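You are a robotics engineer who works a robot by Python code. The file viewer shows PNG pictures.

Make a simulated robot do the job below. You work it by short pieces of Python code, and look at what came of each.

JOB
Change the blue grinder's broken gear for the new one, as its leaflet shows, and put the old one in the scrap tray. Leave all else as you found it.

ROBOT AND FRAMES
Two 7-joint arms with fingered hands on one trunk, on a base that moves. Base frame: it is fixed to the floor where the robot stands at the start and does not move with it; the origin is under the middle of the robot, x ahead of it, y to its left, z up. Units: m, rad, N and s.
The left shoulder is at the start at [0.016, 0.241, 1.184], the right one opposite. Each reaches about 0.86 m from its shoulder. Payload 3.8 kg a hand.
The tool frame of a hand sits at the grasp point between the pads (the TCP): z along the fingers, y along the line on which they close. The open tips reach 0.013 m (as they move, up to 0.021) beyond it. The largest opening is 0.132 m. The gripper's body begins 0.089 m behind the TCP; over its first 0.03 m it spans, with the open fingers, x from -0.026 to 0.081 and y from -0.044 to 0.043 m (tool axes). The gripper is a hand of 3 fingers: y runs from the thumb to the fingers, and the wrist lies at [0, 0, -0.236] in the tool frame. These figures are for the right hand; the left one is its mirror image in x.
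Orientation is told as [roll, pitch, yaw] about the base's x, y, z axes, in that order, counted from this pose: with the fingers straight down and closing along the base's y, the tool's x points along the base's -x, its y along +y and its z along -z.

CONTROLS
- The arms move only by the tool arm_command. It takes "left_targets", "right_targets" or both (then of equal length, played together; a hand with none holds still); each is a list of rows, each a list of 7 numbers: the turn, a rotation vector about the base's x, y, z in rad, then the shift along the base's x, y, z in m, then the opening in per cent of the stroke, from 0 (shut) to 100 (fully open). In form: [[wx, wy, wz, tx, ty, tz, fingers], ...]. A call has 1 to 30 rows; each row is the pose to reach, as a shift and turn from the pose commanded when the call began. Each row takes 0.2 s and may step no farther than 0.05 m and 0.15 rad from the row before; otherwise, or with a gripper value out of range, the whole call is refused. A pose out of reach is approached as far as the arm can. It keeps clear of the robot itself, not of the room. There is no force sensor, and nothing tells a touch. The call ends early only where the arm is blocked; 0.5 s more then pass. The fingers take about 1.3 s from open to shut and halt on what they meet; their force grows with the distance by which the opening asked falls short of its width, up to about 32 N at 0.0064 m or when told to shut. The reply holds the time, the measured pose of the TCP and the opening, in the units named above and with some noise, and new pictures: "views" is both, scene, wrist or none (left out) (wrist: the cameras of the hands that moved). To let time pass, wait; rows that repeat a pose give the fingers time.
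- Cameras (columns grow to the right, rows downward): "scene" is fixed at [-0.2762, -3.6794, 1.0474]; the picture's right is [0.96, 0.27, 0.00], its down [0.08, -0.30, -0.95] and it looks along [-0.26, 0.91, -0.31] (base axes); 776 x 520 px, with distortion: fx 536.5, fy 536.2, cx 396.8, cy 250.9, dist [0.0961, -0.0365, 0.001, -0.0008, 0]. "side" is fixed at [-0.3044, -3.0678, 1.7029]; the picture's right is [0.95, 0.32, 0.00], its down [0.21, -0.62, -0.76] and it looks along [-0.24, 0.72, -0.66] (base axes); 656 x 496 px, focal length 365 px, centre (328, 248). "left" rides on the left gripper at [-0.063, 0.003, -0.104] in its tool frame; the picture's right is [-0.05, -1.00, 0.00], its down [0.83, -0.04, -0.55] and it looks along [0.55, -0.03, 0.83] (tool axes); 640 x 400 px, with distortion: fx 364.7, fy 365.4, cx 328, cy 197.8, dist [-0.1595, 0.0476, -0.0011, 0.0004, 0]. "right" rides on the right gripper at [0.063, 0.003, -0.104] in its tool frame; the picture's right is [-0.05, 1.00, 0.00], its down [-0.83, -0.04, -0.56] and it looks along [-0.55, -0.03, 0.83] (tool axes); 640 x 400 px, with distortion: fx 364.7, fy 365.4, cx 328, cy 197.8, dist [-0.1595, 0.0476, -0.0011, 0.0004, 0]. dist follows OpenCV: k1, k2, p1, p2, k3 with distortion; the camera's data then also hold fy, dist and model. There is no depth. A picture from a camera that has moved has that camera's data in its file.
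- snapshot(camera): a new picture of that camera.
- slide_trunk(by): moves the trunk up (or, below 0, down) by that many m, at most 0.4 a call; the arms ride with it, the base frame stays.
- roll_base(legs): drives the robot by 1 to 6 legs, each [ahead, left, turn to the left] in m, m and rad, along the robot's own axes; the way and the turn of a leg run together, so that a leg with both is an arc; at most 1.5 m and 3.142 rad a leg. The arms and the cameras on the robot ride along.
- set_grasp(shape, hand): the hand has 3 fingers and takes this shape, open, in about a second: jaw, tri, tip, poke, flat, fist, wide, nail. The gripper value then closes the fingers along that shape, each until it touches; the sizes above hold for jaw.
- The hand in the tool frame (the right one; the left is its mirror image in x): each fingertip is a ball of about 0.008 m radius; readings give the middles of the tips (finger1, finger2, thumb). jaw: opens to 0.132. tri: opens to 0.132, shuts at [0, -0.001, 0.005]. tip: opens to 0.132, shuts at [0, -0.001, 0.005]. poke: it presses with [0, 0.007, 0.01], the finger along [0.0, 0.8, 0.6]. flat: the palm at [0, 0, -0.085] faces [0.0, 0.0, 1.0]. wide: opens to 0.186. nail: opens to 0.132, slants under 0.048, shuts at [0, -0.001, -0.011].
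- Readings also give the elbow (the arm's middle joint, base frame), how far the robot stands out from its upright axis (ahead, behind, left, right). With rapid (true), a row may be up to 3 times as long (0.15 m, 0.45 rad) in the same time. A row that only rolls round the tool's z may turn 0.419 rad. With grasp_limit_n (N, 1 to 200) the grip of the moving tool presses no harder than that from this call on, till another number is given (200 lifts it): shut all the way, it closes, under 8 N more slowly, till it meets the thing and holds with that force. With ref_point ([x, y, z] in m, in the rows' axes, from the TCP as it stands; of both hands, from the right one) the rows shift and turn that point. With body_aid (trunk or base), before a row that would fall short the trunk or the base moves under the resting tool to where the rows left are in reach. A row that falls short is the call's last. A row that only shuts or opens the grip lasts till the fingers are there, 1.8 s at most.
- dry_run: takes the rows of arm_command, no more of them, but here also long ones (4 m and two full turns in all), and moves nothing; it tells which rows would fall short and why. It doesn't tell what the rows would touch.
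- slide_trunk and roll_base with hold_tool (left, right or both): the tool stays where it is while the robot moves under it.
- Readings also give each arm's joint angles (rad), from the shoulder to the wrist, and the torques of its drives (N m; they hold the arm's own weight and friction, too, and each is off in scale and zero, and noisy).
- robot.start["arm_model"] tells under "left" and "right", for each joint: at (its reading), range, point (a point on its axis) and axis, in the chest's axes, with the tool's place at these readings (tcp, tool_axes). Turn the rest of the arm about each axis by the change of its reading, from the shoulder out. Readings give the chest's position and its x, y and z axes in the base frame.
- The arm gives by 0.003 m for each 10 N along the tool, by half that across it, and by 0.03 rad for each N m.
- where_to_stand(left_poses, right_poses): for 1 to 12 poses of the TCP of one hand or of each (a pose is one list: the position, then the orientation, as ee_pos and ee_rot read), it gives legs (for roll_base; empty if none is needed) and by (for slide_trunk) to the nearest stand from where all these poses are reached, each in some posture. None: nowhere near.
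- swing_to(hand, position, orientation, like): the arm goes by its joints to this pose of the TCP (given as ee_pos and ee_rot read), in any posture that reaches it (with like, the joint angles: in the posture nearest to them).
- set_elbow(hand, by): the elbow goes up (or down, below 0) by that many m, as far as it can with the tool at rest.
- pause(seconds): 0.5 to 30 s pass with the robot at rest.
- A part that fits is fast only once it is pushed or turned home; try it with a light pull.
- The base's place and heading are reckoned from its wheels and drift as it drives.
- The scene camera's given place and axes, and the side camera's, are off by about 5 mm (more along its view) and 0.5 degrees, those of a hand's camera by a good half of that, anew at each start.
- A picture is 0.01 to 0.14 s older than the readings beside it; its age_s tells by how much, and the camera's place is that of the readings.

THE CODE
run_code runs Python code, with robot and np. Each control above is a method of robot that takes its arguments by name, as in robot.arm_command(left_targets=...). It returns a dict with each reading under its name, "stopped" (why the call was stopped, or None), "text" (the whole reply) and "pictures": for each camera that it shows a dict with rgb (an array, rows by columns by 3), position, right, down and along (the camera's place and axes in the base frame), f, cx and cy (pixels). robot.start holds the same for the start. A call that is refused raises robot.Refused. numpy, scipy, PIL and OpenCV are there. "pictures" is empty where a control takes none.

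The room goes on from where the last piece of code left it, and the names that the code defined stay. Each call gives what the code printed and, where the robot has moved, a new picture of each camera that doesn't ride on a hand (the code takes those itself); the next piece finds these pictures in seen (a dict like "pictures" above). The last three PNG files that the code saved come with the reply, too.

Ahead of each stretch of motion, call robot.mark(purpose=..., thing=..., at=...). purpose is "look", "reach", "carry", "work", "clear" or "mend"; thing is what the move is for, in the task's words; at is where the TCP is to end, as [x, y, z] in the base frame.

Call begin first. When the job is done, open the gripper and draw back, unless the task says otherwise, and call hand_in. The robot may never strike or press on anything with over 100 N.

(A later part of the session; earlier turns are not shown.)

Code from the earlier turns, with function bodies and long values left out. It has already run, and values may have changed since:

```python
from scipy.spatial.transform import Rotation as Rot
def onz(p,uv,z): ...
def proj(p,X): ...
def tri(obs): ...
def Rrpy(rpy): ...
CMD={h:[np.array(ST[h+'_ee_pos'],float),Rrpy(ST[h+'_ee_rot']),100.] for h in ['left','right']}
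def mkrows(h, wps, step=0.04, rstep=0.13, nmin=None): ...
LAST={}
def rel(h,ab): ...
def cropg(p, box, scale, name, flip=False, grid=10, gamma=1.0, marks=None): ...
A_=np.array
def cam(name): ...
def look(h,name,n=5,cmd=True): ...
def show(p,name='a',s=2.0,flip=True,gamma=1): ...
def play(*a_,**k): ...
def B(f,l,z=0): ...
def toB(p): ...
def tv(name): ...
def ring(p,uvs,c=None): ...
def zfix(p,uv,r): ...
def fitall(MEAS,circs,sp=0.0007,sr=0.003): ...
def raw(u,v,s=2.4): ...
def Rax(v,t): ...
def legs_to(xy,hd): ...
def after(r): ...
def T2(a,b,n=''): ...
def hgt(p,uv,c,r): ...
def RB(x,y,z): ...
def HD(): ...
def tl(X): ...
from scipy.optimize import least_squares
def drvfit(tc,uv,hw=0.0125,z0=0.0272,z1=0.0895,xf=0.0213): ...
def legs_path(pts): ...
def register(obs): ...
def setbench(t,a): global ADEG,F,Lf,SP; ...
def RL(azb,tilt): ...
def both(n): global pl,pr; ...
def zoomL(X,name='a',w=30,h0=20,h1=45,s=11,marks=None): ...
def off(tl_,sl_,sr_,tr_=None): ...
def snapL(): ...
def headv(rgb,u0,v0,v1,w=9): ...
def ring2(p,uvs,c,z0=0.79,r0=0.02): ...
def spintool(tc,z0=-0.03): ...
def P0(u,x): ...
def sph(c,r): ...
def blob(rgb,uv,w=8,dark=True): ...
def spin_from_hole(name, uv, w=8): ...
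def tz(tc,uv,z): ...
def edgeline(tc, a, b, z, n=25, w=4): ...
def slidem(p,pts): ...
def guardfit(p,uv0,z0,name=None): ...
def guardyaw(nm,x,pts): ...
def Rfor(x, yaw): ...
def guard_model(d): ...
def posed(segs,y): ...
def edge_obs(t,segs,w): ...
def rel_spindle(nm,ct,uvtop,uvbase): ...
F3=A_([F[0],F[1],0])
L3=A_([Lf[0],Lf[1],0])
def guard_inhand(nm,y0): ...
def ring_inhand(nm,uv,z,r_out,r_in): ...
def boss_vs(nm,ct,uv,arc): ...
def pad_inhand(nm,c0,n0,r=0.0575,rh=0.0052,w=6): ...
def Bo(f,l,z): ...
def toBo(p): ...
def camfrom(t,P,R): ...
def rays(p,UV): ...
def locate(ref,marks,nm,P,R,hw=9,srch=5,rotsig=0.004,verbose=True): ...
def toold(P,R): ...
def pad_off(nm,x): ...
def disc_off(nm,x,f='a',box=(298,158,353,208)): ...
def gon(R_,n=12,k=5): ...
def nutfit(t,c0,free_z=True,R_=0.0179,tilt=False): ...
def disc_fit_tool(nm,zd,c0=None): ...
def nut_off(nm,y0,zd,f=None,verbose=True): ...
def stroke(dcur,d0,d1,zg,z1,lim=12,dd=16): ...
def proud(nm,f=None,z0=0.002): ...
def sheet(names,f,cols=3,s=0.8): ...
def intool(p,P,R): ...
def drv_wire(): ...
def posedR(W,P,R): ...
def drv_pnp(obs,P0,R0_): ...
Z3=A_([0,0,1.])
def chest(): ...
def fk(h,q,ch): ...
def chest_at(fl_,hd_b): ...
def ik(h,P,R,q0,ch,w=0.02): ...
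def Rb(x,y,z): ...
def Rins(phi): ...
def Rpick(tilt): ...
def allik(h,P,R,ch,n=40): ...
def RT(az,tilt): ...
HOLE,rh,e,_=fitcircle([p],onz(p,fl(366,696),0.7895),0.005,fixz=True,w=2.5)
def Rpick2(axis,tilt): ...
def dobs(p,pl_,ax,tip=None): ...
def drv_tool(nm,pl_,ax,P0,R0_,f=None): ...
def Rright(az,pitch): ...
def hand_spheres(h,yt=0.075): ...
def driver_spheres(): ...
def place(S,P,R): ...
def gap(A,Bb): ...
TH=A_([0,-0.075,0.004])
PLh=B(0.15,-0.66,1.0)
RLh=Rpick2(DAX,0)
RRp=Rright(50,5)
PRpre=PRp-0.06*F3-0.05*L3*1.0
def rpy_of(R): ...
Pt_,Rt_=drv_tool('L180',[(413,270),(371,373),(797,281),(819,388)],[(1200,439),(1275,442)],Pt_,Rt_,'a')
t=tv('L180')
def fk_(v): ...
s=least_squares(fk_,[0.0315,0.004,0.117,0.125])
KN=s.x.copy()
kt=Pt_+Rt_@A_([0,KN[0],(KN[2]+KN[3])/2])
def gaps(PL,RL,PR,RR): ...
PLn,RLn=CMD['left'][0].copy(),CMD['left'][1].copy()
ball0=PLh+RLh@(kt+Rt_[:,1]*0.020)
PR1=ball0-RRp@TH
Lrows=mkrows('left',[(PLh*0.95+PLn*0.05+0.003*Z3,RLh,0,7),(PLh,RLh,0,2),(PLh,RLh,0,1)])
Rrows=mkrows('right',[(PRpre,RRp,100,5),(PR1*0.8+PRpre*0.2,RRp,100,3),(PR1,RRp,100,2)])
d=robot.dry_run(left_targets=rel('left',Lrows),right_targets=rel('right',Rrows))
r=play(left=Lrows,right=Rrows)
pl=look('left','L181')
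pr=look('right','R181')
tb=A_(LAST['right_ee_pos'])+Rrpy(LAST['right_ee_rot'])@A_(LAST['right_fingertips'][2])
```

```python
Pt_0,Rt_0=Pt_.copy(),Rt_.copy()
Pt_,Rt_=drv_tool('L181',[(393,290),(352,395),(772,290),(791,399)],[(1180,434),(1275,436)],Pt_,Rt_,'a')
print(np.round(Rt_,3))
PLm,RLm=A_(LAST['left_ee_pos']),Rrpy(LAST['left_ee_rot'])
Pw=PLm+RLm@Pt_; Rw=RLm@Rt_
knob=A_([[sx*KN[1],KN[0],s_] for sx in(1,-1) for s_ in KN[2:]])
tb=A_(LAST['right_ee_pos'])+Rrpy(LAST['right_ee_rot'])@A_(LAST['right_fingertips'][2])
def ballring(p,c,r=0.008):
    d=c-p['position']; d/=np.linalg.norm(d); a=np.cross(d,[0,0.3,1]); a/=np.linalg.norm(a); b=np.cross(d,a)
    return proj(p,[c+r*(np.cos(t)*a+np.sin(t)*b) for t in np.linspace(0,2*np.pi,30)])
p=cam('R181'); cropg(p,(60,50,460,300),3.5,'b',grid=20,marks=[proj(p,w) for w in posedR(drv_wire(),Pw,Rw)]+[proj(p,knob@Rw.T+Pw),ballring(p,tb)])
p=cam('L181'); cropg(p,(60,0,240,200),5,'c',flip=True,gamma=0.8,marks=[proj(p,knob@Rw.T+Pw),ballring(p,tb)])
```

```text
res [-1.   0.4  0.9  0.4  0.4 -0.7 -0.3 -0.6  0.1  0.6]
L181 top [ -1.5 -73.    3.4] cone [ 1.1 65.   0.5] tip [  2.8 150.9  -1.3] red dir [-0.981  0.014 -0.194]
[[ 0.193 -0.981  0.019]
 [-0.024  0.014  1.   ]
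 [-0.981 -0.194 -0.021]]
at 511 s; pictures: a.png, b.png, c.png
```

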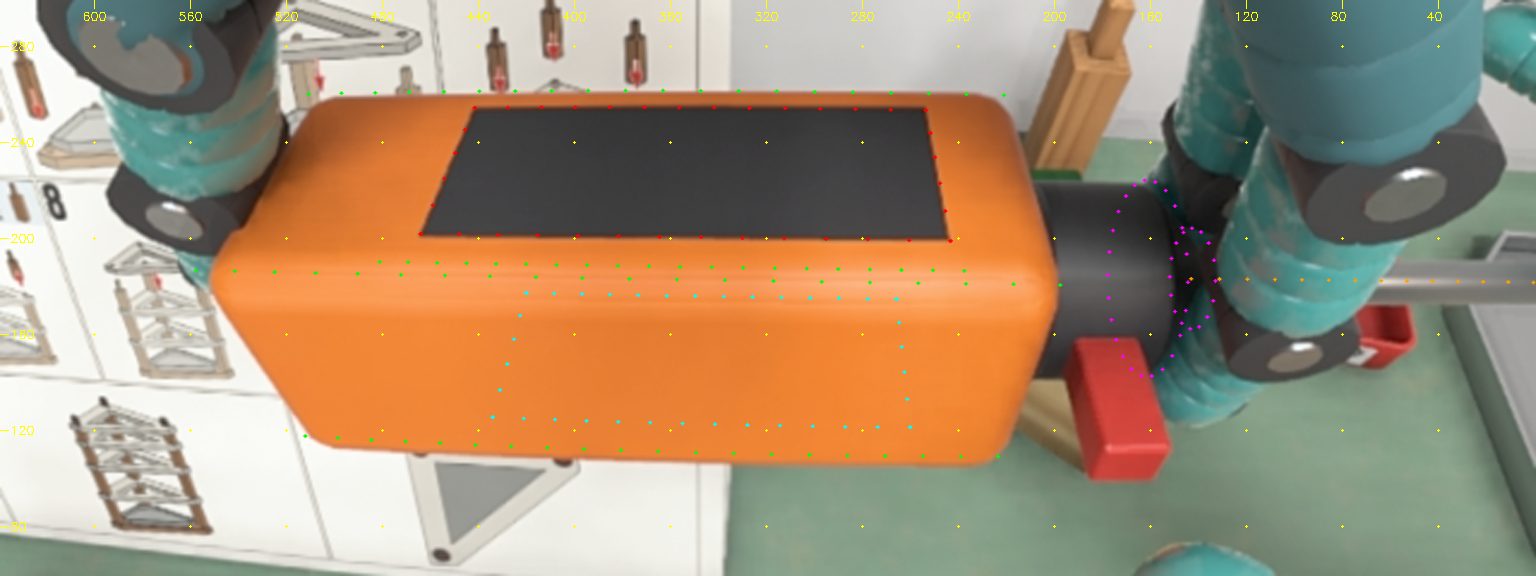

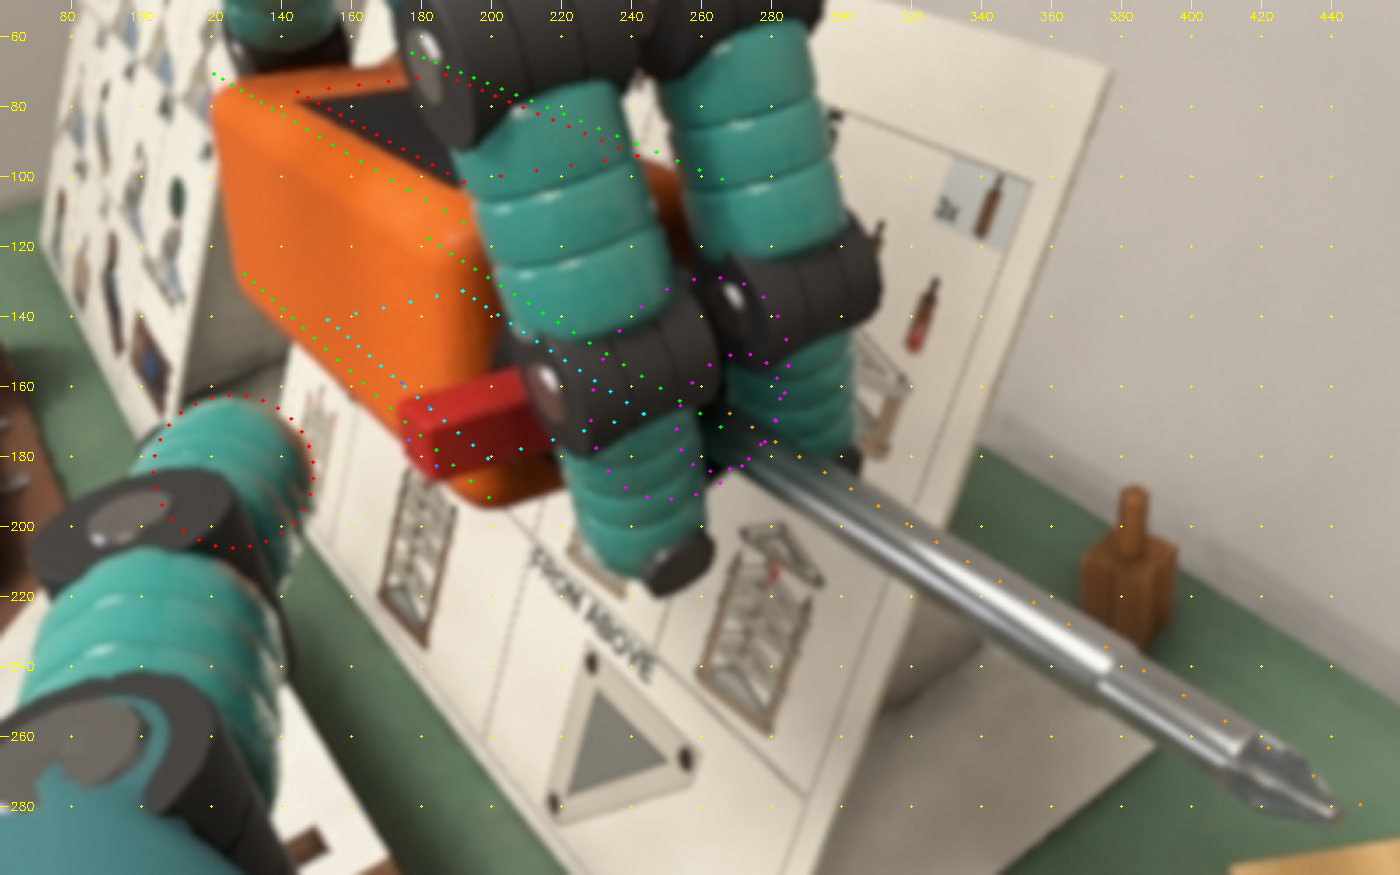

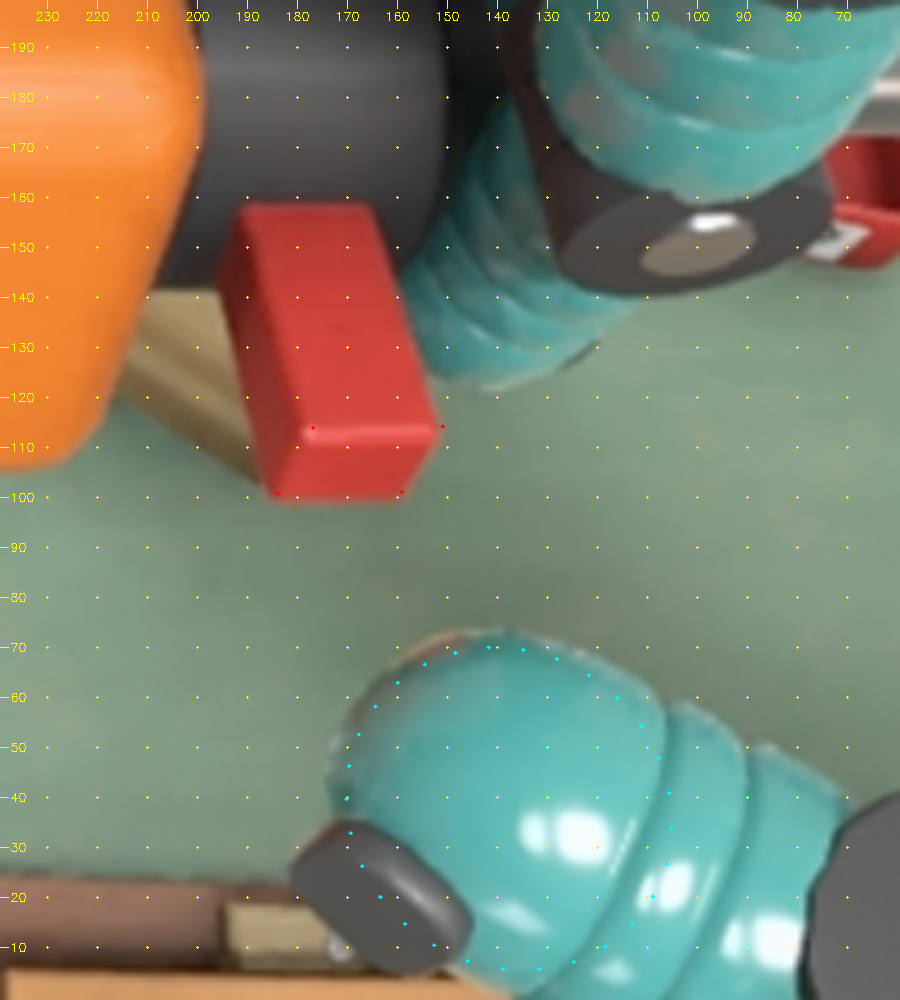

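```python
kw_=Pw+Rw@A_([0,KN[0],(KN[2]+KN[3])/2+0.0003]); nw=Rw[:,1]
print('thumb rel knob (x, out, s)',np.round(Rw.T@(tb-kw_)*1000,1))
off=CMD['right'][0]-tb
def rp(d): return kw_+nw*d+off
rows=mkrows('right',[(rp(0.011),None,100,2),(rp(0.003),None,100,2),(rp(-0.002),None,100,2)])
robot.mark(purpose='mend',thing='powered screwdriver (direction slide)',at=[float(x) for x in rp(-0.002)])
r=play(right=rows)
print(r['left_fingertips'],r['right_fingertips'],r['left_ee_pos'])
pl=look('left','L182'); pr=look('right','R182')
tb=A_(LAST['right_ee_pos'])+Rrpy(LAST['right_ee_rot'])@A_(LAST['right_fingertips'][2])
print('thumb rel knob (x, out, s)',np.round(Rw.T@(tb-kw_)*1000,1))
show(pl,'a',2.0,gamma=0.8); show(pr,'b',2.0,flip=False,gamma=0.9)
```

```text
thumb rel knob (x, out, s) [ 1.4 21.6  1.9]
right t 512.9 pos [ 0.873  -0.322   1.0057] rot [ 0.021  1.483 -1.975] err mm [-0.4  0.1  0.2] rerr [-0.001 -0.001  0.001] w 0.1321 
  q [1.632, 0.199, -1.712, 1.395, -0.827, -0.469, -2.257] 
  tau [16.76, 4.57, 6.06, -0.77, -0.07, -0.91, -0.02]
[[-0.0116, 0.0634, 0.0073], [0.0119, 0.0635, 0.0067], [0.0002, -0.0799, 0.0013]] [[0.0119, 0.0738, 0.005], [-0.0115, 0.074, 0.0049], [0.0004, -0.0749, 0.0043]] [0.8182, -0.2336, 1.0006]
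thumb rel knob (x, out, s) [-0.  -3.  -0.3]
at 513 s; pictures: scene, side, a.png, b.png
```

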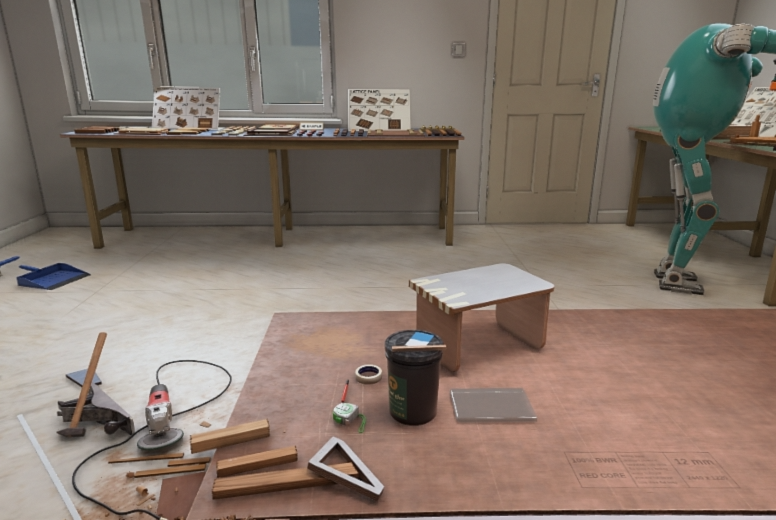

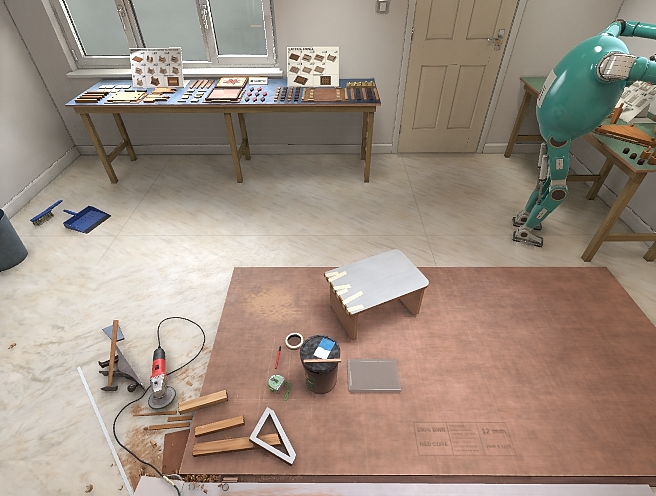

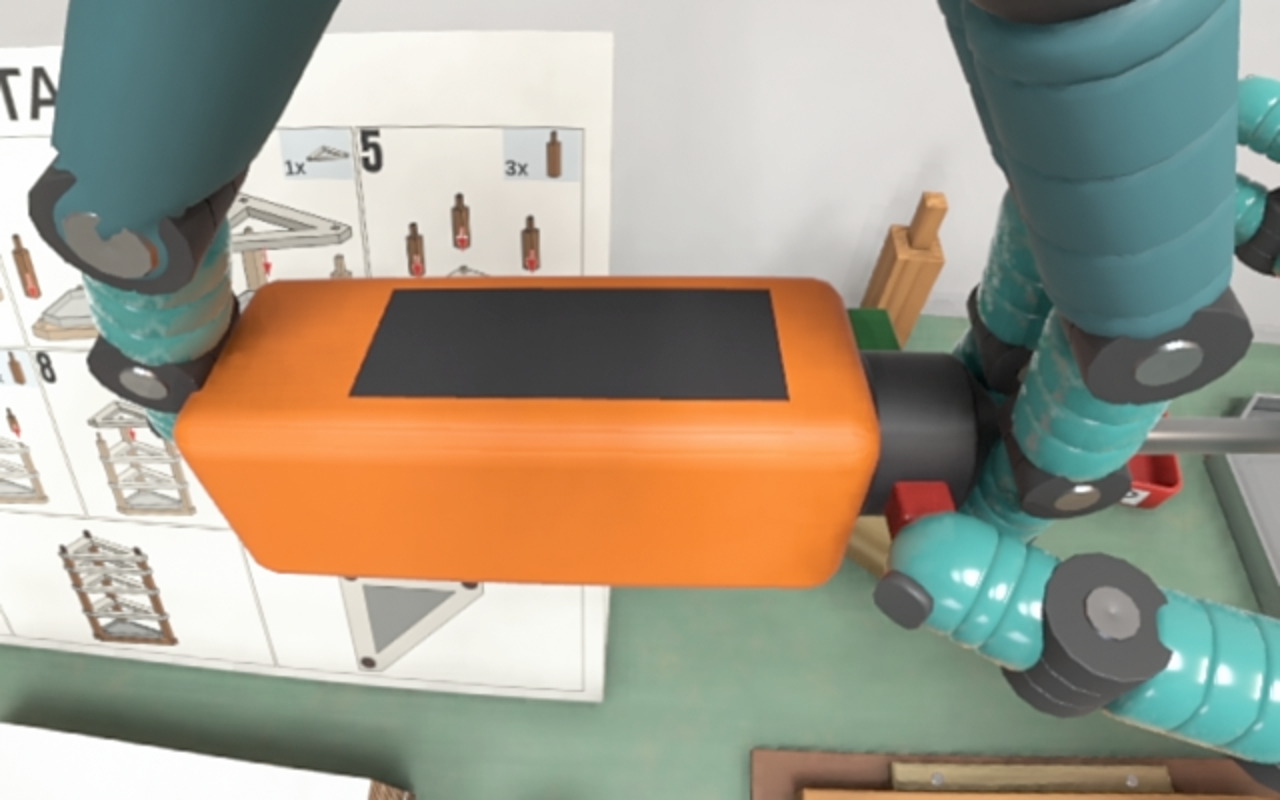

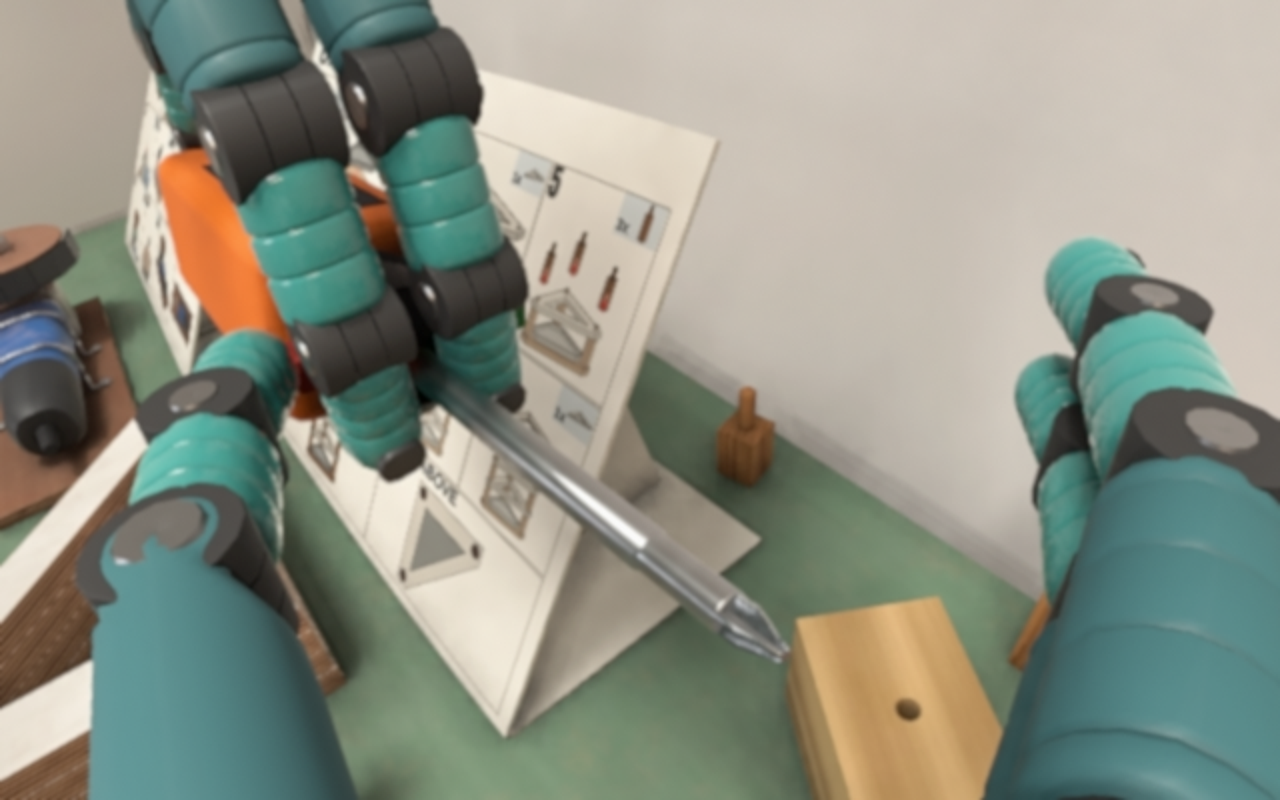

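```python
ch=chest()
obsH=[(cam('R180'),(447,278.5)),(cam('R181'),(465.2,338.8)),(cam('R182'),(453.8,354.5))]
for nm,box,f in(('R181',(440,320,490,360),'a'),('R182',(430,335,480,375),'b')): cropg(cam(nm),box,14,f,grid=5,marks=[proj(cam(nm),HOLE)])
X,res=tri(obsH); print('tri',np.round(toB(X),4),res)
for p,uv in obsH: print(np.round(toB(onz(p,uv,0.7900)),4))
qL0=A_(LAST['left_joint angles'])
def leaflet_pts():
    return A_([B(0.149+0.577*(z-0.724),l,z) for z in np.linspace(0.724,0.985,14) for l in np.linspace(-0.65,-0.28,20)])
LF=np.c_[leaflet_pts(),np.full(280,0.005)]
def arm_spheres(h,q):
    P,R,pts=fk(h,q,ch); S=[np.r_[pts[3]*(1-t)+pts[5]*t,0.05] for t in np.linspace(0,1,7)]+[np.r_[pts[1]*(1-t)+pts[3]*t,0.06] for t in np.linspace(0,1,6)]
    return np.vstack([place(hand_spheres(h),P,R),A_(S)])
for phi,zz,df,dl in((30,1.0,0,0),(30,1.05,-0.04,0.0),(25,1.0,0,0)):
    Rh=Rins(phi); Ph=B(0.284+df,-0.785+dl,zz)
    sols=allik('left',Ph,Rh,ch,30)
    print('phi',phi,zz); 
    for m,q,el in sols[:3]+[s_ for s_ in sols if s_[1][5]>0 and s_[1][4]<0][:2]: print('   ',round(m,2),np.round(q,2),np.round(el,2))
    qT,e,er=ik('left',Ph,Rh,[0.55,0.38,-0.62,1.4,-1.03,-1.35,-1.55],ch); print('  qT',np.round(qT,2),e)
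    for t in np.linspace(0,1,11):
        q=qL0*(1-t)+qT*t; P,R,pts=fk('left',q,ch); SD=place(driver_spheres(),P,R); SH=place(hand_spheres('left'),P,R); tip=P+R@A_([0.003,0.151,0])
        print('   ',round(t,1),'tcp',np.round(toB(P),3),'tip',np.round(toB(tip),3),'wrist',np.round(toB(pts[5]),2),'elbow',np.round(toB(pts[3]),2),'leaflet',round(gap(np.vstack([SD,SH]),LF),3),'low',round(min((SD[:,2]-SD[:,3]).min(),(SH[:,2]-SH[:,3]).min()),3))
```

```text
tri [ 0.2824 -0.7853  0.7881] [array([ 0.4, -0.1]), array([-0.4, -0.1]), array([-0. ,  0.2])]
[ 0.2806 -0.7858  0.79  ]
[ 0.2813 -0.786   0.79  ]
[ 0.2815 -0.7856  0.79  ]
phi 30 1.0
    0.59 [ 0.53  0.19 -0.3   1.72 -1.16 -1.4  -2.02] [-0.11 -0.7   0.9 ]
    0.54 [ 0.55  0.26 -0.36  1.73  2.04  1.47  1.15] [-0.1  -0.68  0.9 ]
    0.49 [ 0.5   0.09 -0.2   1.72  1.91  1.29  1.08] [-0.13 -0.72  0.89]
    0.17 [ 1.87  0.6  -2.38  1.74 -2.43  1.84  2.7 ] [ 0.06 -0.75  1.26]
    0.05 [ 1.73  0.72 -2.15  1.74 -2.64  1.96  2.52] [ 0.07 -0.71  1.22]
  qT [ 0.61  0.4  -0.5   1.73 -0.98 -1.61 -1.91] 0.00011045101327459483
    0.0 tcp [ 0.151 -0.661  1.   ] tip [ 0.159 -0.812  1.   ] wrist [ 0.15 -0.66  1.24] elbow [-0.05 -0.44  1.23] leaflet 0.108 low 0.976
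    0.1 tcp [ 0.174 -0.77   0.987] tip [ 0.109 -0.899  1.029] wrist [ 0.16 -0.69  1.21] elbow [-0.03 -0.46  1.2 ] leaflet 0.075 low 0.949
    0.2 tcp [ 0.188 -0.869  1.002] tip [ 0.07  -0.948  1.051] wrist [ 0.16 -0.72  1.18] elbow [-0.01 -0.47  1.17] leaflet 0.146 low 0.962
    0.3 tcp [ 0.201 -0.946  1.039] tip [ 0.056 -0.986  1.057] wrist [ 0.16 -0.74  1.15] elbow [-0.   -0.49  1.14] leaflet 0.188 low 1.011
    0.4 tcp [ 0.219 -0.992  1.089] tip [ 0.075 -1.028  1.056] wrist [ 0.15 -0.77  1.12] elbow [ 0.   -0.51  1.1 ] leaflet 0.186 low 1.021
    0.5 tcp [ 0.244 -1.005  1.135] tip [ 0.129 -1.07   1.062] wrist [ 0.15 -0.79  1.1 ] elbow [ 0.   -0.53  1.07] leaflet 0.191 low 1.038
    0.6 tcp [ 0.275 -0.987  1.164] tip [ 0.211 -1.087  1.072] wrist [ 0.14 -0.82  1.08] elbow [-0.   -0.56  1.03] leaflet 0.202 low 1.032
    0.7 tcp [ 0.305 -0.944  1.166] tip [ 0.302 -1.057  1.066] wrist [ 0.12 -0.84  1.05] elbow [-0.01 -0.58  1.  ] leaflet 0.206 low 1.01
    0.8 tcp [ 0.323 -0.888  1.135] tip [ 0.365 -0.979  1.023] wrist [ 0.11 -0.86  1.03] elbow [-0.03 -0.6   0.97] leaflet 0.17 low 0.99
    0.9 tcp [ 0.318 -0.832  1.076] tip [ 0.366 -0.877  0.94 ] wrist [ 0.1  -0.88  1.02] elbow [-0.05 -0.63  0.95] leaflet 0.149 low 0.932
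    1.0 tcp [ 0.284 -0.785  1.   ] tip [ 0.286 -0.788  0.849] wrist [ 0.08 -0.9   1.  ] elbow [-0.07 -0.66  0.93] leaflet 0.107 low 0.841
phi 30 1.05
    0.48 [ 0.49  0.08 -0.24  1.94  1.93  1.4   0.89] [-0.14 -0.72  0.89]
    0.26 [ 0.62  0.43 -0.53  1.95  2.17  1.75  1.07] [-0.06 -0.65  0.93]
    0.21 [ 0.45 -0.19 -0.05  1.94  1.77  1.12  0.81] [-0.18 -0.79  0.89]
    0.05 [ 1.99  0.67 -2.33  1.96 -2.38  1.96  2.7 ] [ 0.05 -0.74  1.3 ]
    0.05 [ 1.99  0.67 -2.33  1.96 -2.38  1.96  2.7 ] [ 0.05 -0.74  1.3 ]
  qT [ 0.6   0.4  -0.5   1.95 -0.99 -1.72 -2.09] 0.00016443164589219892
    0.0 tcp [ 0.151 -0.661  1.   ] tip [ 0.159 -0.812  1.   ] wrist [ 0.15 -0.66  1.24] elbow [-0.05 -0.44  1.23] leaflet 0.108 low 0.976
    0.1 tcp [ 0.169 -0.776  0.987] tip [ 0.099 -0.903  1.03 ] wrist [ 0.15 -0.69  1.21] elbow [-0.03 -0.46  1.2 ] leaflet 0.081 low 0.95
    0.2 tcp [ 0.175 -0.88   1.006] tip [ 0.049 -0.951  1.052] wrist [ 0.15 -0.72  1.18] elbow [-0.01 -0.47  1.17] leaflet 0.164 low 0.967
    0.3 tcp [ 0.177 -0.961  1.051] tip [ 0.029 -0.99   1.058] wrist [ 0.14 -0.75  1.15] elbow [-0.   -0.49  1.14] leaflet 0.205 low 1.021
    0.4 tcp [ 0.184 -1.009  1.109] tip [ 0.043 -1.036  1.063] wrist [ 0.13 -0.78  1.13] elbow [ 0.   -0.51  1.1 ] leaflet 0.21 low 1.035
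    0.5 tcp [ 0.201 -1.019  1.166] tip [ 0.094 -1.082  1.08 ] wrist [ 0.12 -0.8   1.11] elbow [ 0.   -0.53  1.07] leaflet 0.221 low 1.063
    0.6 tcp [ 0.227 -0.997  1.205] tip [ 0.175 -1.099  1.107] wrist [ 0.1  -0.83  1.09] elbow [-0.   -0.56  1.03] leaflet 0.238 low 1.05
    0.7 tcp [ 0.255 -0.949  1.214] tip [ 0.266 -1.064  1.116] wrist [ 0.09 -0.85  1.08] elbow [-0.01 -0.58  1.  ] leaflet 0.243 low 1.035
    0.8 tcp [ 0.274 -0.89   1.187] tip [ 0.33  -0.979  1.079] wrist [ 0.07 -0.87  1.07] elbow [-0.03 -0.6   0.97] leaflet 0.209 low 1.023
    0.9 tcp [ 0.274 -0.831  1.128] tip [ 0.329 -0.875  0.995] wrist [ 0.06 -0.89  1.06] elbow [-0.05 -0.63  0.95] leaflet 0.187 low 0.986
    1.0 tcp [ 0.244 -0.785  1.05 ] tip [ 0.246 -0.788  0.899] wrist [ 0.04 -0.9   1.05] elbow [-0.07 -0.65  0.92] leaflet 0.118 low 0.891
phi 25 1.0
    0.48 [ 0.56  0.43 -0.49  1.8  -0.94 -1.53 -1.92] [-0.08 -0.64  0.92]
    0.47 [ 0.44  0.07 -0.16  1.79 -1.19 -1.17 -2.12] [-0.15 -0.72  0.88]
    0.44 [ 0.44  0.04 -0.13  1.79  1.93  1.14  1.01] [-0.15 -0.73  0.88]
    0.05 [ 1.67  0.8  -2.08  1.82 -2.81  1.96  2.45] [ 0.07 -0.68  1.21]
    0.05 [ 1.67  0.8  -2.08  1.82 -2.81  1.96  2.45] [ 0.07 -0.68  1.21]
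  qT [ 0.57  0.45 -0.51  1.8  -0.92 -1.55 -1.91] 0.00011983945756465135
    0.0 tcp [ 0.151 -0.661  1.   ] tip [ 0.159 -0.812  1.   ] wrist [ 0.15 -0.66  1.24] elbow [-0.05 -0.44  1.23] leaflet 0.108 low 0.976
    0.1 tcp [ 0.17  -0.767  0.985] tip [ 0.105 -0.897  1.027] wrist [ 0.16 -0.69  1.21] elbow [-0.03 -0.45  1.2 ] leaflet 0.076 low 0.947
    0.2 tcp [ 0.18  -0.865  0.998] tip [ 0.062 -0.944  1.048] wrist [ 0.16 -0.71  1.18] elbow [-0.02 -0.47  1.17] leaflet 0.145 low 0.957
    0.3 tcp [ 0.19  -0.941  1.032] tip [ 0.045 -0.979  1.052] wrist [ 0.15 -0.74  1.15] elbow [-0.01 -0.49  1.14] leaflet 0.187 low 1.003
    0.4 tcp [ 0.206 -0.988  1.079] tip [ 0.061 -1.02   1.05 ] wrist [ 0.15 -0.76  1.12] elbow [-0.   -0.51  1.1 ] leaflet 0.186 low 1.015
    0.5 tcp [ 0.23  -1.003  1.124] tip [ 0.11  -1.062  1.052] wrist [ 0.14 -0.79  1.1 ] elbow [-0.   -0.52  1.07] leaflet 0.191 low 1.03
    0.6 tcp [ 0.261 -0.987  1.154] tip [ 0.189 -1.082  1.06 ] wrist [ 0.13 -0.81  1.07] elbow [-0.01 -0.54  1.04] leaflet 0.202 low 1.031
    0.7 tcp [ 0.291 -0.947  1.157] tip [ 0.279 -1.057  1.054] wrist [ 0.12 -0.83  1.05] elbow [-0.02 -0.57  1.01] leaflet 0.204 low 1.009
    0.8 tcp [ 0.312 -0.892  1.129] tip [ 0.346 -0.984  1.014] wrist [ 0.1  -0.85  1.03] elbow [-0.03 -0.59  0.98] leaflet 0.169 low 0.989
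    0.9 tcp [ 0.312 -0.835  1.074] tip [ 0.355 -0.883  0.937] wrist [ 0.09 -0.87  1.01] elbow [-0.05 -0.61  0.95] leaflet 0.146 low 0.928
    1.0 tcp [ 0.284 -0.785  1.   ] tip [ 0.285 -0.788  0.849] wrist [ 0.07 -0.88  1.  ] elbow [-0.07 -0.63  0.92] leaflet 0.107 low 0.841
at 513 s; pictures: a.png, b.png
```

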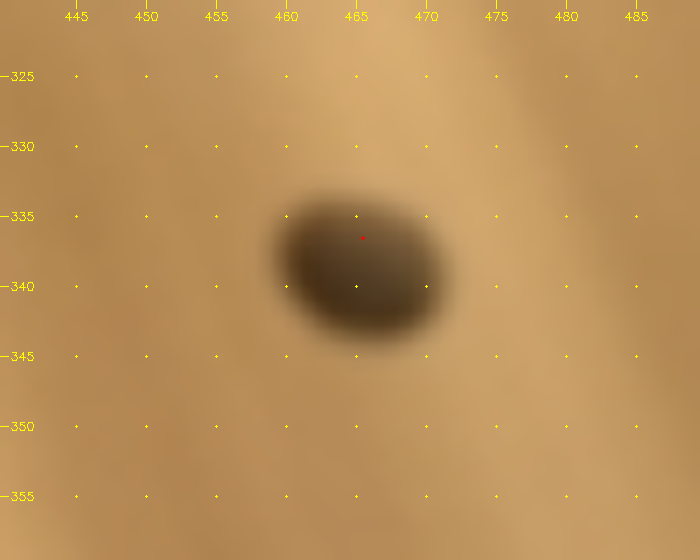

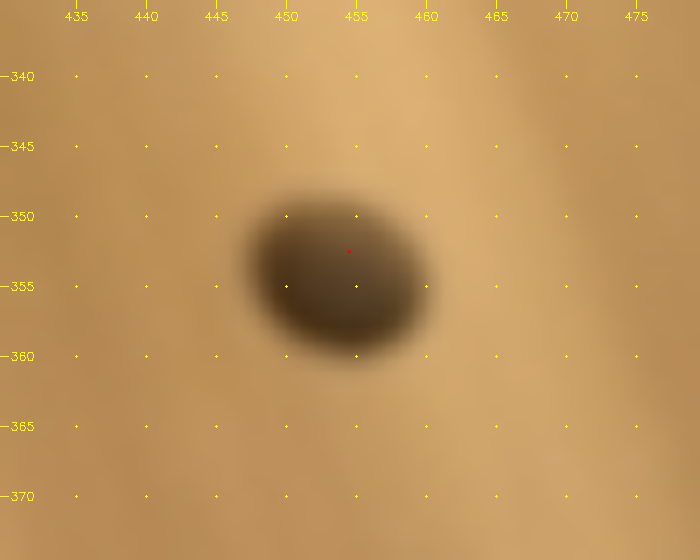

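```python
HOLE2=B(0.2820,-0.7855,0.7895)
def Rdrv(phi):
    # hand orientation that makes the held driver's axis vertical
    R=Rins(phi); a=R@Rt_[:,2]; v=np.cross(a,[0,0,-1.]); return Rot.from_rotvec(v/np.linalg.norm(v)*np.arcsin(np.linalg.norm(v))).as_matrix()@R
tipT=Pt_+Rt_[:,2]*0.224
def Pfor(R,ztip,H=None): H=HOLE2 if H is None else H; return A_([H[0],H[1],ztip])-R@tipT
for phi in(18,25,32):
    R=Rdrv(phi); print('---',phi,np.round(toB(Pfor(R,0.85)),3))
    ab=mkrows('left',[(Pfor(R,0.87),R,0),(Pfor(R,0.727),R,0)],step=0.05,rstep=0.15)
    d=robot.dry_run(left_targets=rel('left',ab)); print(len(ab),d['text'][:700])
    for zt in(0.85,0.727):
        sols=[s_ for s_ in allik('left',Pfor(R,zt),R,ch,40) if s_[1][5]>0 and s_[1][4]<0]
        print('  zt',zt,[(round(m,2),np.round(q,2).tolist()) for m,q,el in sols[:1]])
```

```text
--- 18 [ 0.28  -0.786  1.001]
17 left hand would fall short: row 9, 10, 11, 12, 13, 14, 15, 16, 17 (row 9: the arm would meet the other arm; short by 0.015 m and 0.157 rad; another posture of the arm reaches the last pose; with body_aid the robot looks for a place from which the rows are in reach)
left fingertips at the last pose, as now bent (base frame): [[0.976, -0.305, 0.814], [0.989, -0.325, 0.813], [0.977, -0.322, 0.957]]
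  zt 0.85 [(np.float64(0.05), [1.78, 0.77, -2.29, 1.9, -2.81, 1.89, 2.58])]
  zt 0.727 [(np.float64(0.05), [1.53, 0.55, -2.37, 1.57, -2.81, 1.83, 2.73])]
--- 25 [ 0.28  -0.786  1.001]
16 left hand would fall short: row 8, 9, 10, 11, 12, 13, 14, 15, 16 (row 8: the arm would meet the other arm; short by 0.012 m and 0.14 rad; another posture of the arm reaches the last pose; with body_aid the robot looks for a place from which the rows are in reach)
left fingertips at the last pose, as now bent (base frame): [[0.974, -0.305, 0.814], [0.99, -0.323, 0.813], [0.977, -0.322, 0.957]]
  zt 0.85 [(np.float64(0.05), [1.94, 0.54, -2.52, 1.81, -2.43, 1.78, 2.8])]
  zt 0.727 [(np.float64(0.05), [1.62, 0.39, -2.52, 1.48, -2.49, 1.77, 2.85])]
--- 32 [ 0.28  -0.787  1.001]
16 left hand would fall short: row 8, 9, 10, 11, 12, 13, 14, 15, 16 (row 8: the arm would meet the other arm; short by 0.012 m and 0.122 rad; another posture of the arm reaches the last pose; with body_aid the robot looks for a place from which the rows are in reach)
left fingertips at the last pose, as now bent (base frame): [[0.973, -0.306, 0.814], [0.99, -0.322, 0.813], [0.978, -0.323, 0.957]]
  zt 0.85 [(np.float64(0.05), [1.95, 0.47, -2.52, 1.7, -2.26, 1.77, 2.78])]
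  zt 0.727 [(np.float64(0.17), [1.57, 0.4, -2.39, 1.37, -2.45, 1.82, 2.74])]
at 513 s; pictures: scene, side
```

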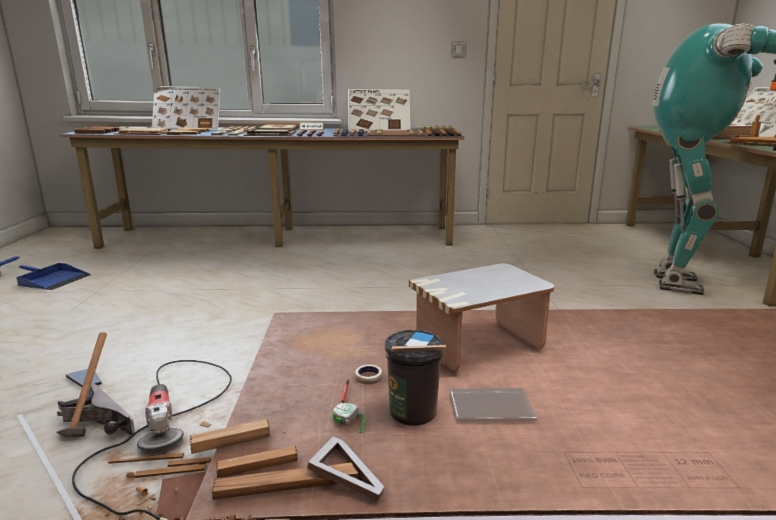

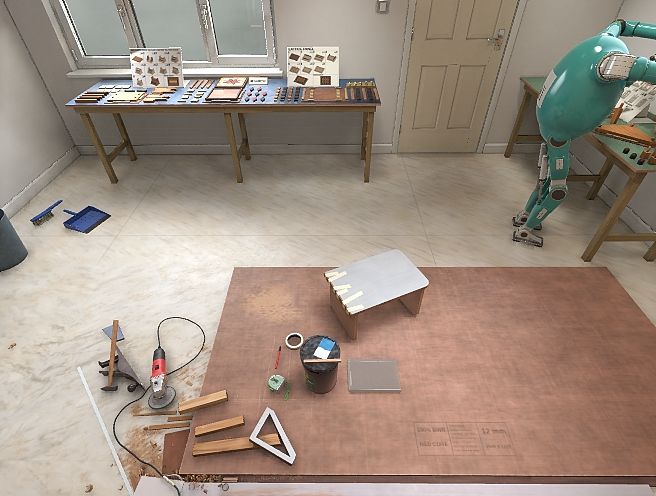

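```python
PW=B(0.17,-1.12,1.0); RW=Rright(70,8)
qW,e,er=ik('right',PW,RW,LAST['right_joint angles'],ch); print('qW',np.round(qW,2),e)
Rr=mkrows('right',[(rp(0.022),None,100,2),(PRpre+0.01*F3-0.01*L3,None,100,2),(PW,RW,100,7)])
for b_ in Rr[:6]: print(gaps(CMD['left'][0],CMD['left'][1],b_[0],b_[1]))
for phi in(22,28,32,38):
    R=Rdrv(phi); print('---',phi)
    ab=mkrows('left',[(None,None,0,6),(Pfor(R,0.87),R,0),(Pfor(R,0.727),R,0)],step=0.05,rstep=0.15)
    rr=Rr+[Rr[-1]]*(len(ab)-len(Rr))
    d=robot.dry_run(left_targets=rel('left',ab),right_targets=rel('right',rr)); print(len(ab),d['text'].split('left fingertips')[0][:700],[k for k in d.keys()])
```

```text
qW [ 1.78  0.59 -2.52  1.02 -2.02 -1.31 -0.78] 0.0004098864249601117
[20.1 75.2 21.9 16.5]
[28.9 68.1 32.4 14.5]
[36.1 88.2 54.5 38.6]
[ 58.8 114.2  75.   50.8]
[ 84.8 154.3  72.8  89.9]
[121.1 194.2  84.3 128.8]
--- 22
22 every row is in reach
 ['stopped', 'text', 'every row is in reach', 'left fingertips at the last pose, as now bent (base frame)', 'right fingertips at the last pose, as now bent (base frame)', 'pictures']
--- 28
22 every row is in reach
 ['stopped', 'text', 'every row is in reach', 'left fingertips at the last pose, as now bent (base frame)', 'right fingertips at the last pose, as now bent (base frame)', 'pictures']
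--- 32
22 every row is in reach
 ['stopped', 'text', 'every row is in reach', 'left fingertips at the last pose, as now bent (base frame)', 'right fingertips at the last pose, as now bent (base frame)', 'pictures']
--- 38
22 every row is in reach
 ['stopped', 'text', 'every row is in reach', 'left fingertips at the last pose, as now bent (base frame)', 'right fingertips at the last pose, as now bent (base frame)', 'pictures']
at 513 s; pictures: scene, side
```

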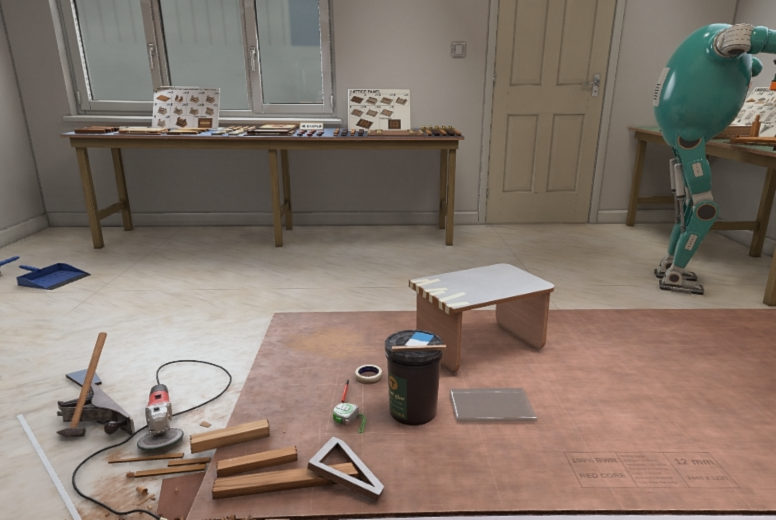

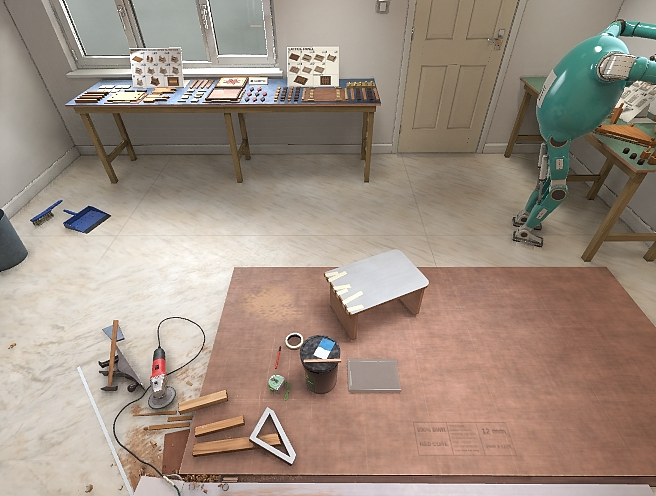

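```python
PW=B(0.19,-1.07,0.99); RW=Rright(66,8)
Rr=mkrows('right',[(rp(0.022),None,100,2),(PRpre+0.01*F3-0.01*L3,None,100,2),(PW,RW,100,6)])
phi=33; RI=Rdrv(phi)
Lr=mkrows('left',[(None,None,0,6),(Pfor(RI,0.865),RI,0,14),(Pfor(RI,0.815),RI,0,2),(Pfor(RI,0.803),RI,0,2)],step=0.05,rstep=0.15)
rr=Rr+[Rr[-1]]*(len(Lr)-len(Rr))
post=np.c_[A_([B(0.40,-0.805,z) for z in np.linspace(0.73,0.845,8)]+[B(0.07,-0.64,z) for z in np.linspace(0.73,0.845,8)]),np.full(16,0.022)]
q=A_(LAST['left_joint angles'])
for i,(a_,b_) in enumerate(zip(Lr,rr)):
    S=np.vstack([place(hand_spheres('left'),a_[0],a_[1]),place(driver_spheres(),a_[0],a_[1])])
    q,e,er=ik('left',a_[0],a_[1],q,ch)
    print(i,'leaflet',round(gap(S,LF),3),'posts',round(gap(S,post),3),'right',round(gap(S,place(hand_spheres('right'),b_[0],b_[1])),3),np.round(q,2),round(e,1))
Pb=Pfor(RI,0.727)
ab=Lr+mkrows('left',[(None,None,0,1)])[:0]+[(Pfor(RI,0.765),RI,0),(Pb,RI,0),(Pb-0.03*RI[:,2],RI,80),(Pb-0.06*RI[:,2],RI,80),(Pb-0.08*RI[:,2]+0.03*Z3,RI,80)]
d=robot.dry_run(left_targets=rel('left',ab),right_targets=rel('right',Rr+[Rr[-1]]*(len(ab)-len(Rr)))); print(len(ab),d['text'])
pc=camfrom('right',PW,RW) if False else None
```

```text
0 leaflet 0.109 posts 0.128 right 0.015 [ 1.08  1.6  -0.85  1.89 -1.43  1.57  2.53] 0.0
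1 leaflet 0.109 posts 0.128 right 0.015 [ 1.08  1.6  -0.85  1.89 -1.43  1.57  2.53] 0.0
2 leaflet 0.109 posts 0.128 right 0.036 [ 1.08  1.6  -0.85  1.89 -1.43  1.57  2.53] 0.0
3 leaflet 0.109 posts 0.128 right 0.051 [ 1.08  1.6  -0.85  1.89 -1.43  1.57  2.53] 0.0
4 leaflet 0.109 posts 0.128 right 0.063 [ 1.08  1.6  -0.85  1.89 -1.43  1.57  2.53] 0.0
5 leaflet 0.109 posts 0.128 right 0.068 [ 1.08  1.6  -0.85  1.89 -1.43  1.57  2.53] 0.0
6 leaflet 0.102 posts 0.136 right 0.089 [ 1.14  1.52 -0.89  1.91 -1.56  1.66  2.57] 0.0
7 leaflet 0.094 posts 0.144 right 0.12 [ 1.2   1.45 -0.93  1.93 -1.67  1.74  2.59] 0.0
8 leaflet 0.088 posts 0.151 right 0.158 [ 1.25  1.38 -0.98  1.94 -1.78  1.81  2.59] 0.0
9 leaflet 0.082 posts 0.157 right 0.199 [ 1.3   1.31 -1.04  1.95 -1.89  1.88  2.58] 0.0
10 leaflet 0.077 posts 0.165 right 0.204 [ 1.34  1.24 -1.1   1.95 -2.    1.94  2.57] 0.0
11 leaflet 0.074 posts 0.171 right 0.212 [ 1.42  1.19 -1.23  1.95 -2.08  1.96  2.57] 0.0
12 leaflet 0.073 posts 0.175 right 0.201 [ 1.51  1.14 -1.39  1.94 -2.14  1.96  2.57] 0.0
13 leaflet 0.076 posts 0.178 right 0.177 [ 1.59  1.08 -1.54  1.93 -2.2   1.96  2.58] 0.0
14 leaflet 0.081 posts 0.167 right 0.152 [ 1.66  1.02 -1.68  1.9  -2.25  1.96  2.58] 0.0
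15 leaflet 0.087 posts 0.157 right 0.13 [ 1.71  0.95 -1.8   1.88 -2.3   1.96  2.58] 0.0
16 leaflet 0.093 posts 0.142 right 0.11 [ 1.75  0.87 -1.92  1.85 -2.35  1.96  2.58] 0.0
17 leaflet 0.099 posts 0.127 right 0.094 [ 1.78  0.8  -2.03  1.81 -2.4   1.96  2.58] 0.0
18 leaflet 0.104 posts 0.111 right 0.083 [ 1.8   0.73 -2.13  1.77 -2.45  1.96  2.57] 0.0
19 leaflet 0.109 posts 0.096 right 0.078 [ 1.81  0.66 -2.23  1.72 -2.5   1.96  2.56] 0.0
20 leaflet 0.107 posts 0.095 right 0.076 [ 1.76  0.63 -2.24  1.67 -2.51  1.95  2.58] 0.0
21 leaflet 0.107 posts 0.089 right 0.08 [ 1.7   0.59 -2.24  1.62 -2.53  1.94  2.61] 0.0
22 leaflet 0.107 posts 0.087 right 0.081 [ 1.69  0.58 -2.24  1.6  -2.53  1.94  2.61] 0.0
23 leaflet 0.107 posts 0.085 right 0.083 [ 1.68  0.57 -2.25  1.59 -2.53  1.93  2.61] 0.0
29 every row is in reach
left fingertips at the last pose, as now bent (base frame): [[0.92, -0.366, 0.842], [0.938, -0.382, 0.841], [0.925, -0.383, 0.985]]
right fingertips at the last pose, as now bent (base frame): [[1.04, -0.622, 1.001], [1.04, -0.625, 0.977], [0.893, -0.602, 0.989]]
at 513 s; pictures: scene, side
```

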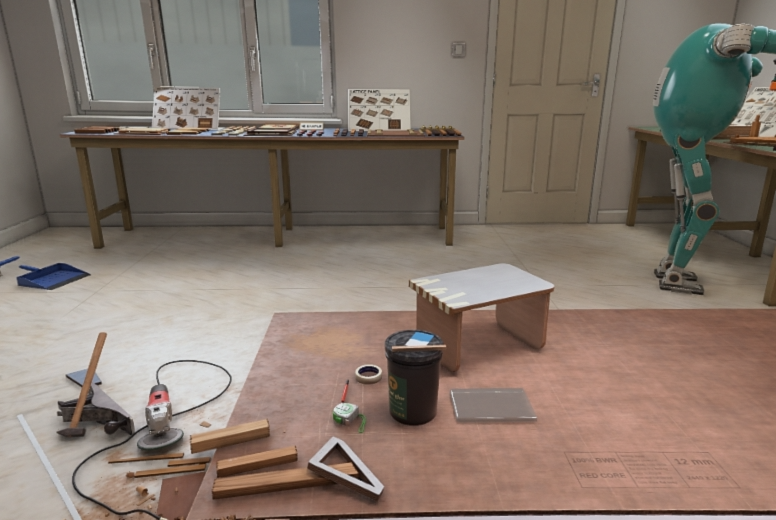

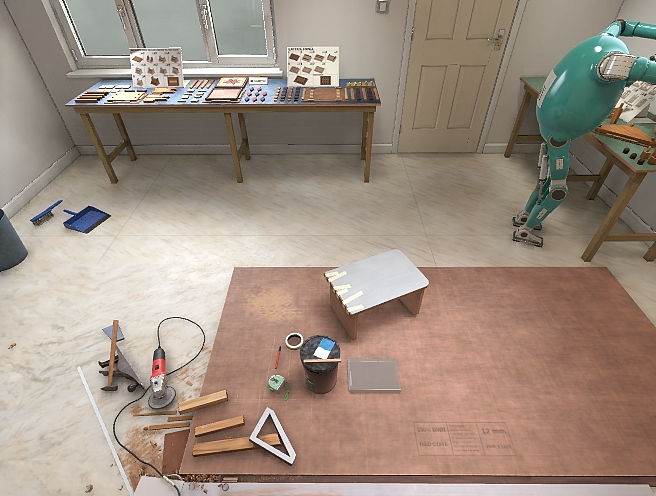

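```python
robot.mark(purpose='mend',thing='powered screwdriver (back to its stand)',at=[float(x) for x in Lr[-1][0]])
r=play(left=Lr,right=Rr)
print(r['left_fingertips'],r['chest position'],'elbow',toB(A_(r['left_elbow'])))
pl=look('left','L183'); pr=look('right','R183')
show(pl,'a',2.0,gamma=0.8); show(pr,'b',2.0,flip=False,gamma=0.9)
```

```text
left t 518.2 pos [ 0.9756 -0.3224  0.9513] rot [-1.593 -0.016  2.42 ] err mm [-1.6 -2.3 -2.6] rerr [-0.001 -0.003  0.001] w 0.1251 
  q [1.665, 0.569, -2.234, 1.581, -2.539, 1.944, 2.609] 
  tau [16.97, 6.66, 4.07, -2.19, -0.69, 1.25, -0.24]
right t 518.2 pos [ 0.9619 -0.6169  0.9905] rot [ 0.011  1.428 -1.71 ] err mm [-4.4  0.5  0.5] rerr [-0.003 -0.001 -0.004] w 0.1321 
  q [1.677, 0.667, -2.121, 1.145, -2.267, -0.969, -0.757] 
  tau [18.0, 4.63, 4.24, -2.46, 0.49, -0.64, 0.06]
[[-0.0125, 0.0657, 0.0069], [0.0119, 0.0635, 0.0067], [0.0002, -0.0799, 0.0013]] [0.3761, -0.6047, 1.1834] elbow [ 0.0635 -0.7446  1.1915]
at 518 s; pictures: scene, side, a.png, b.png
```

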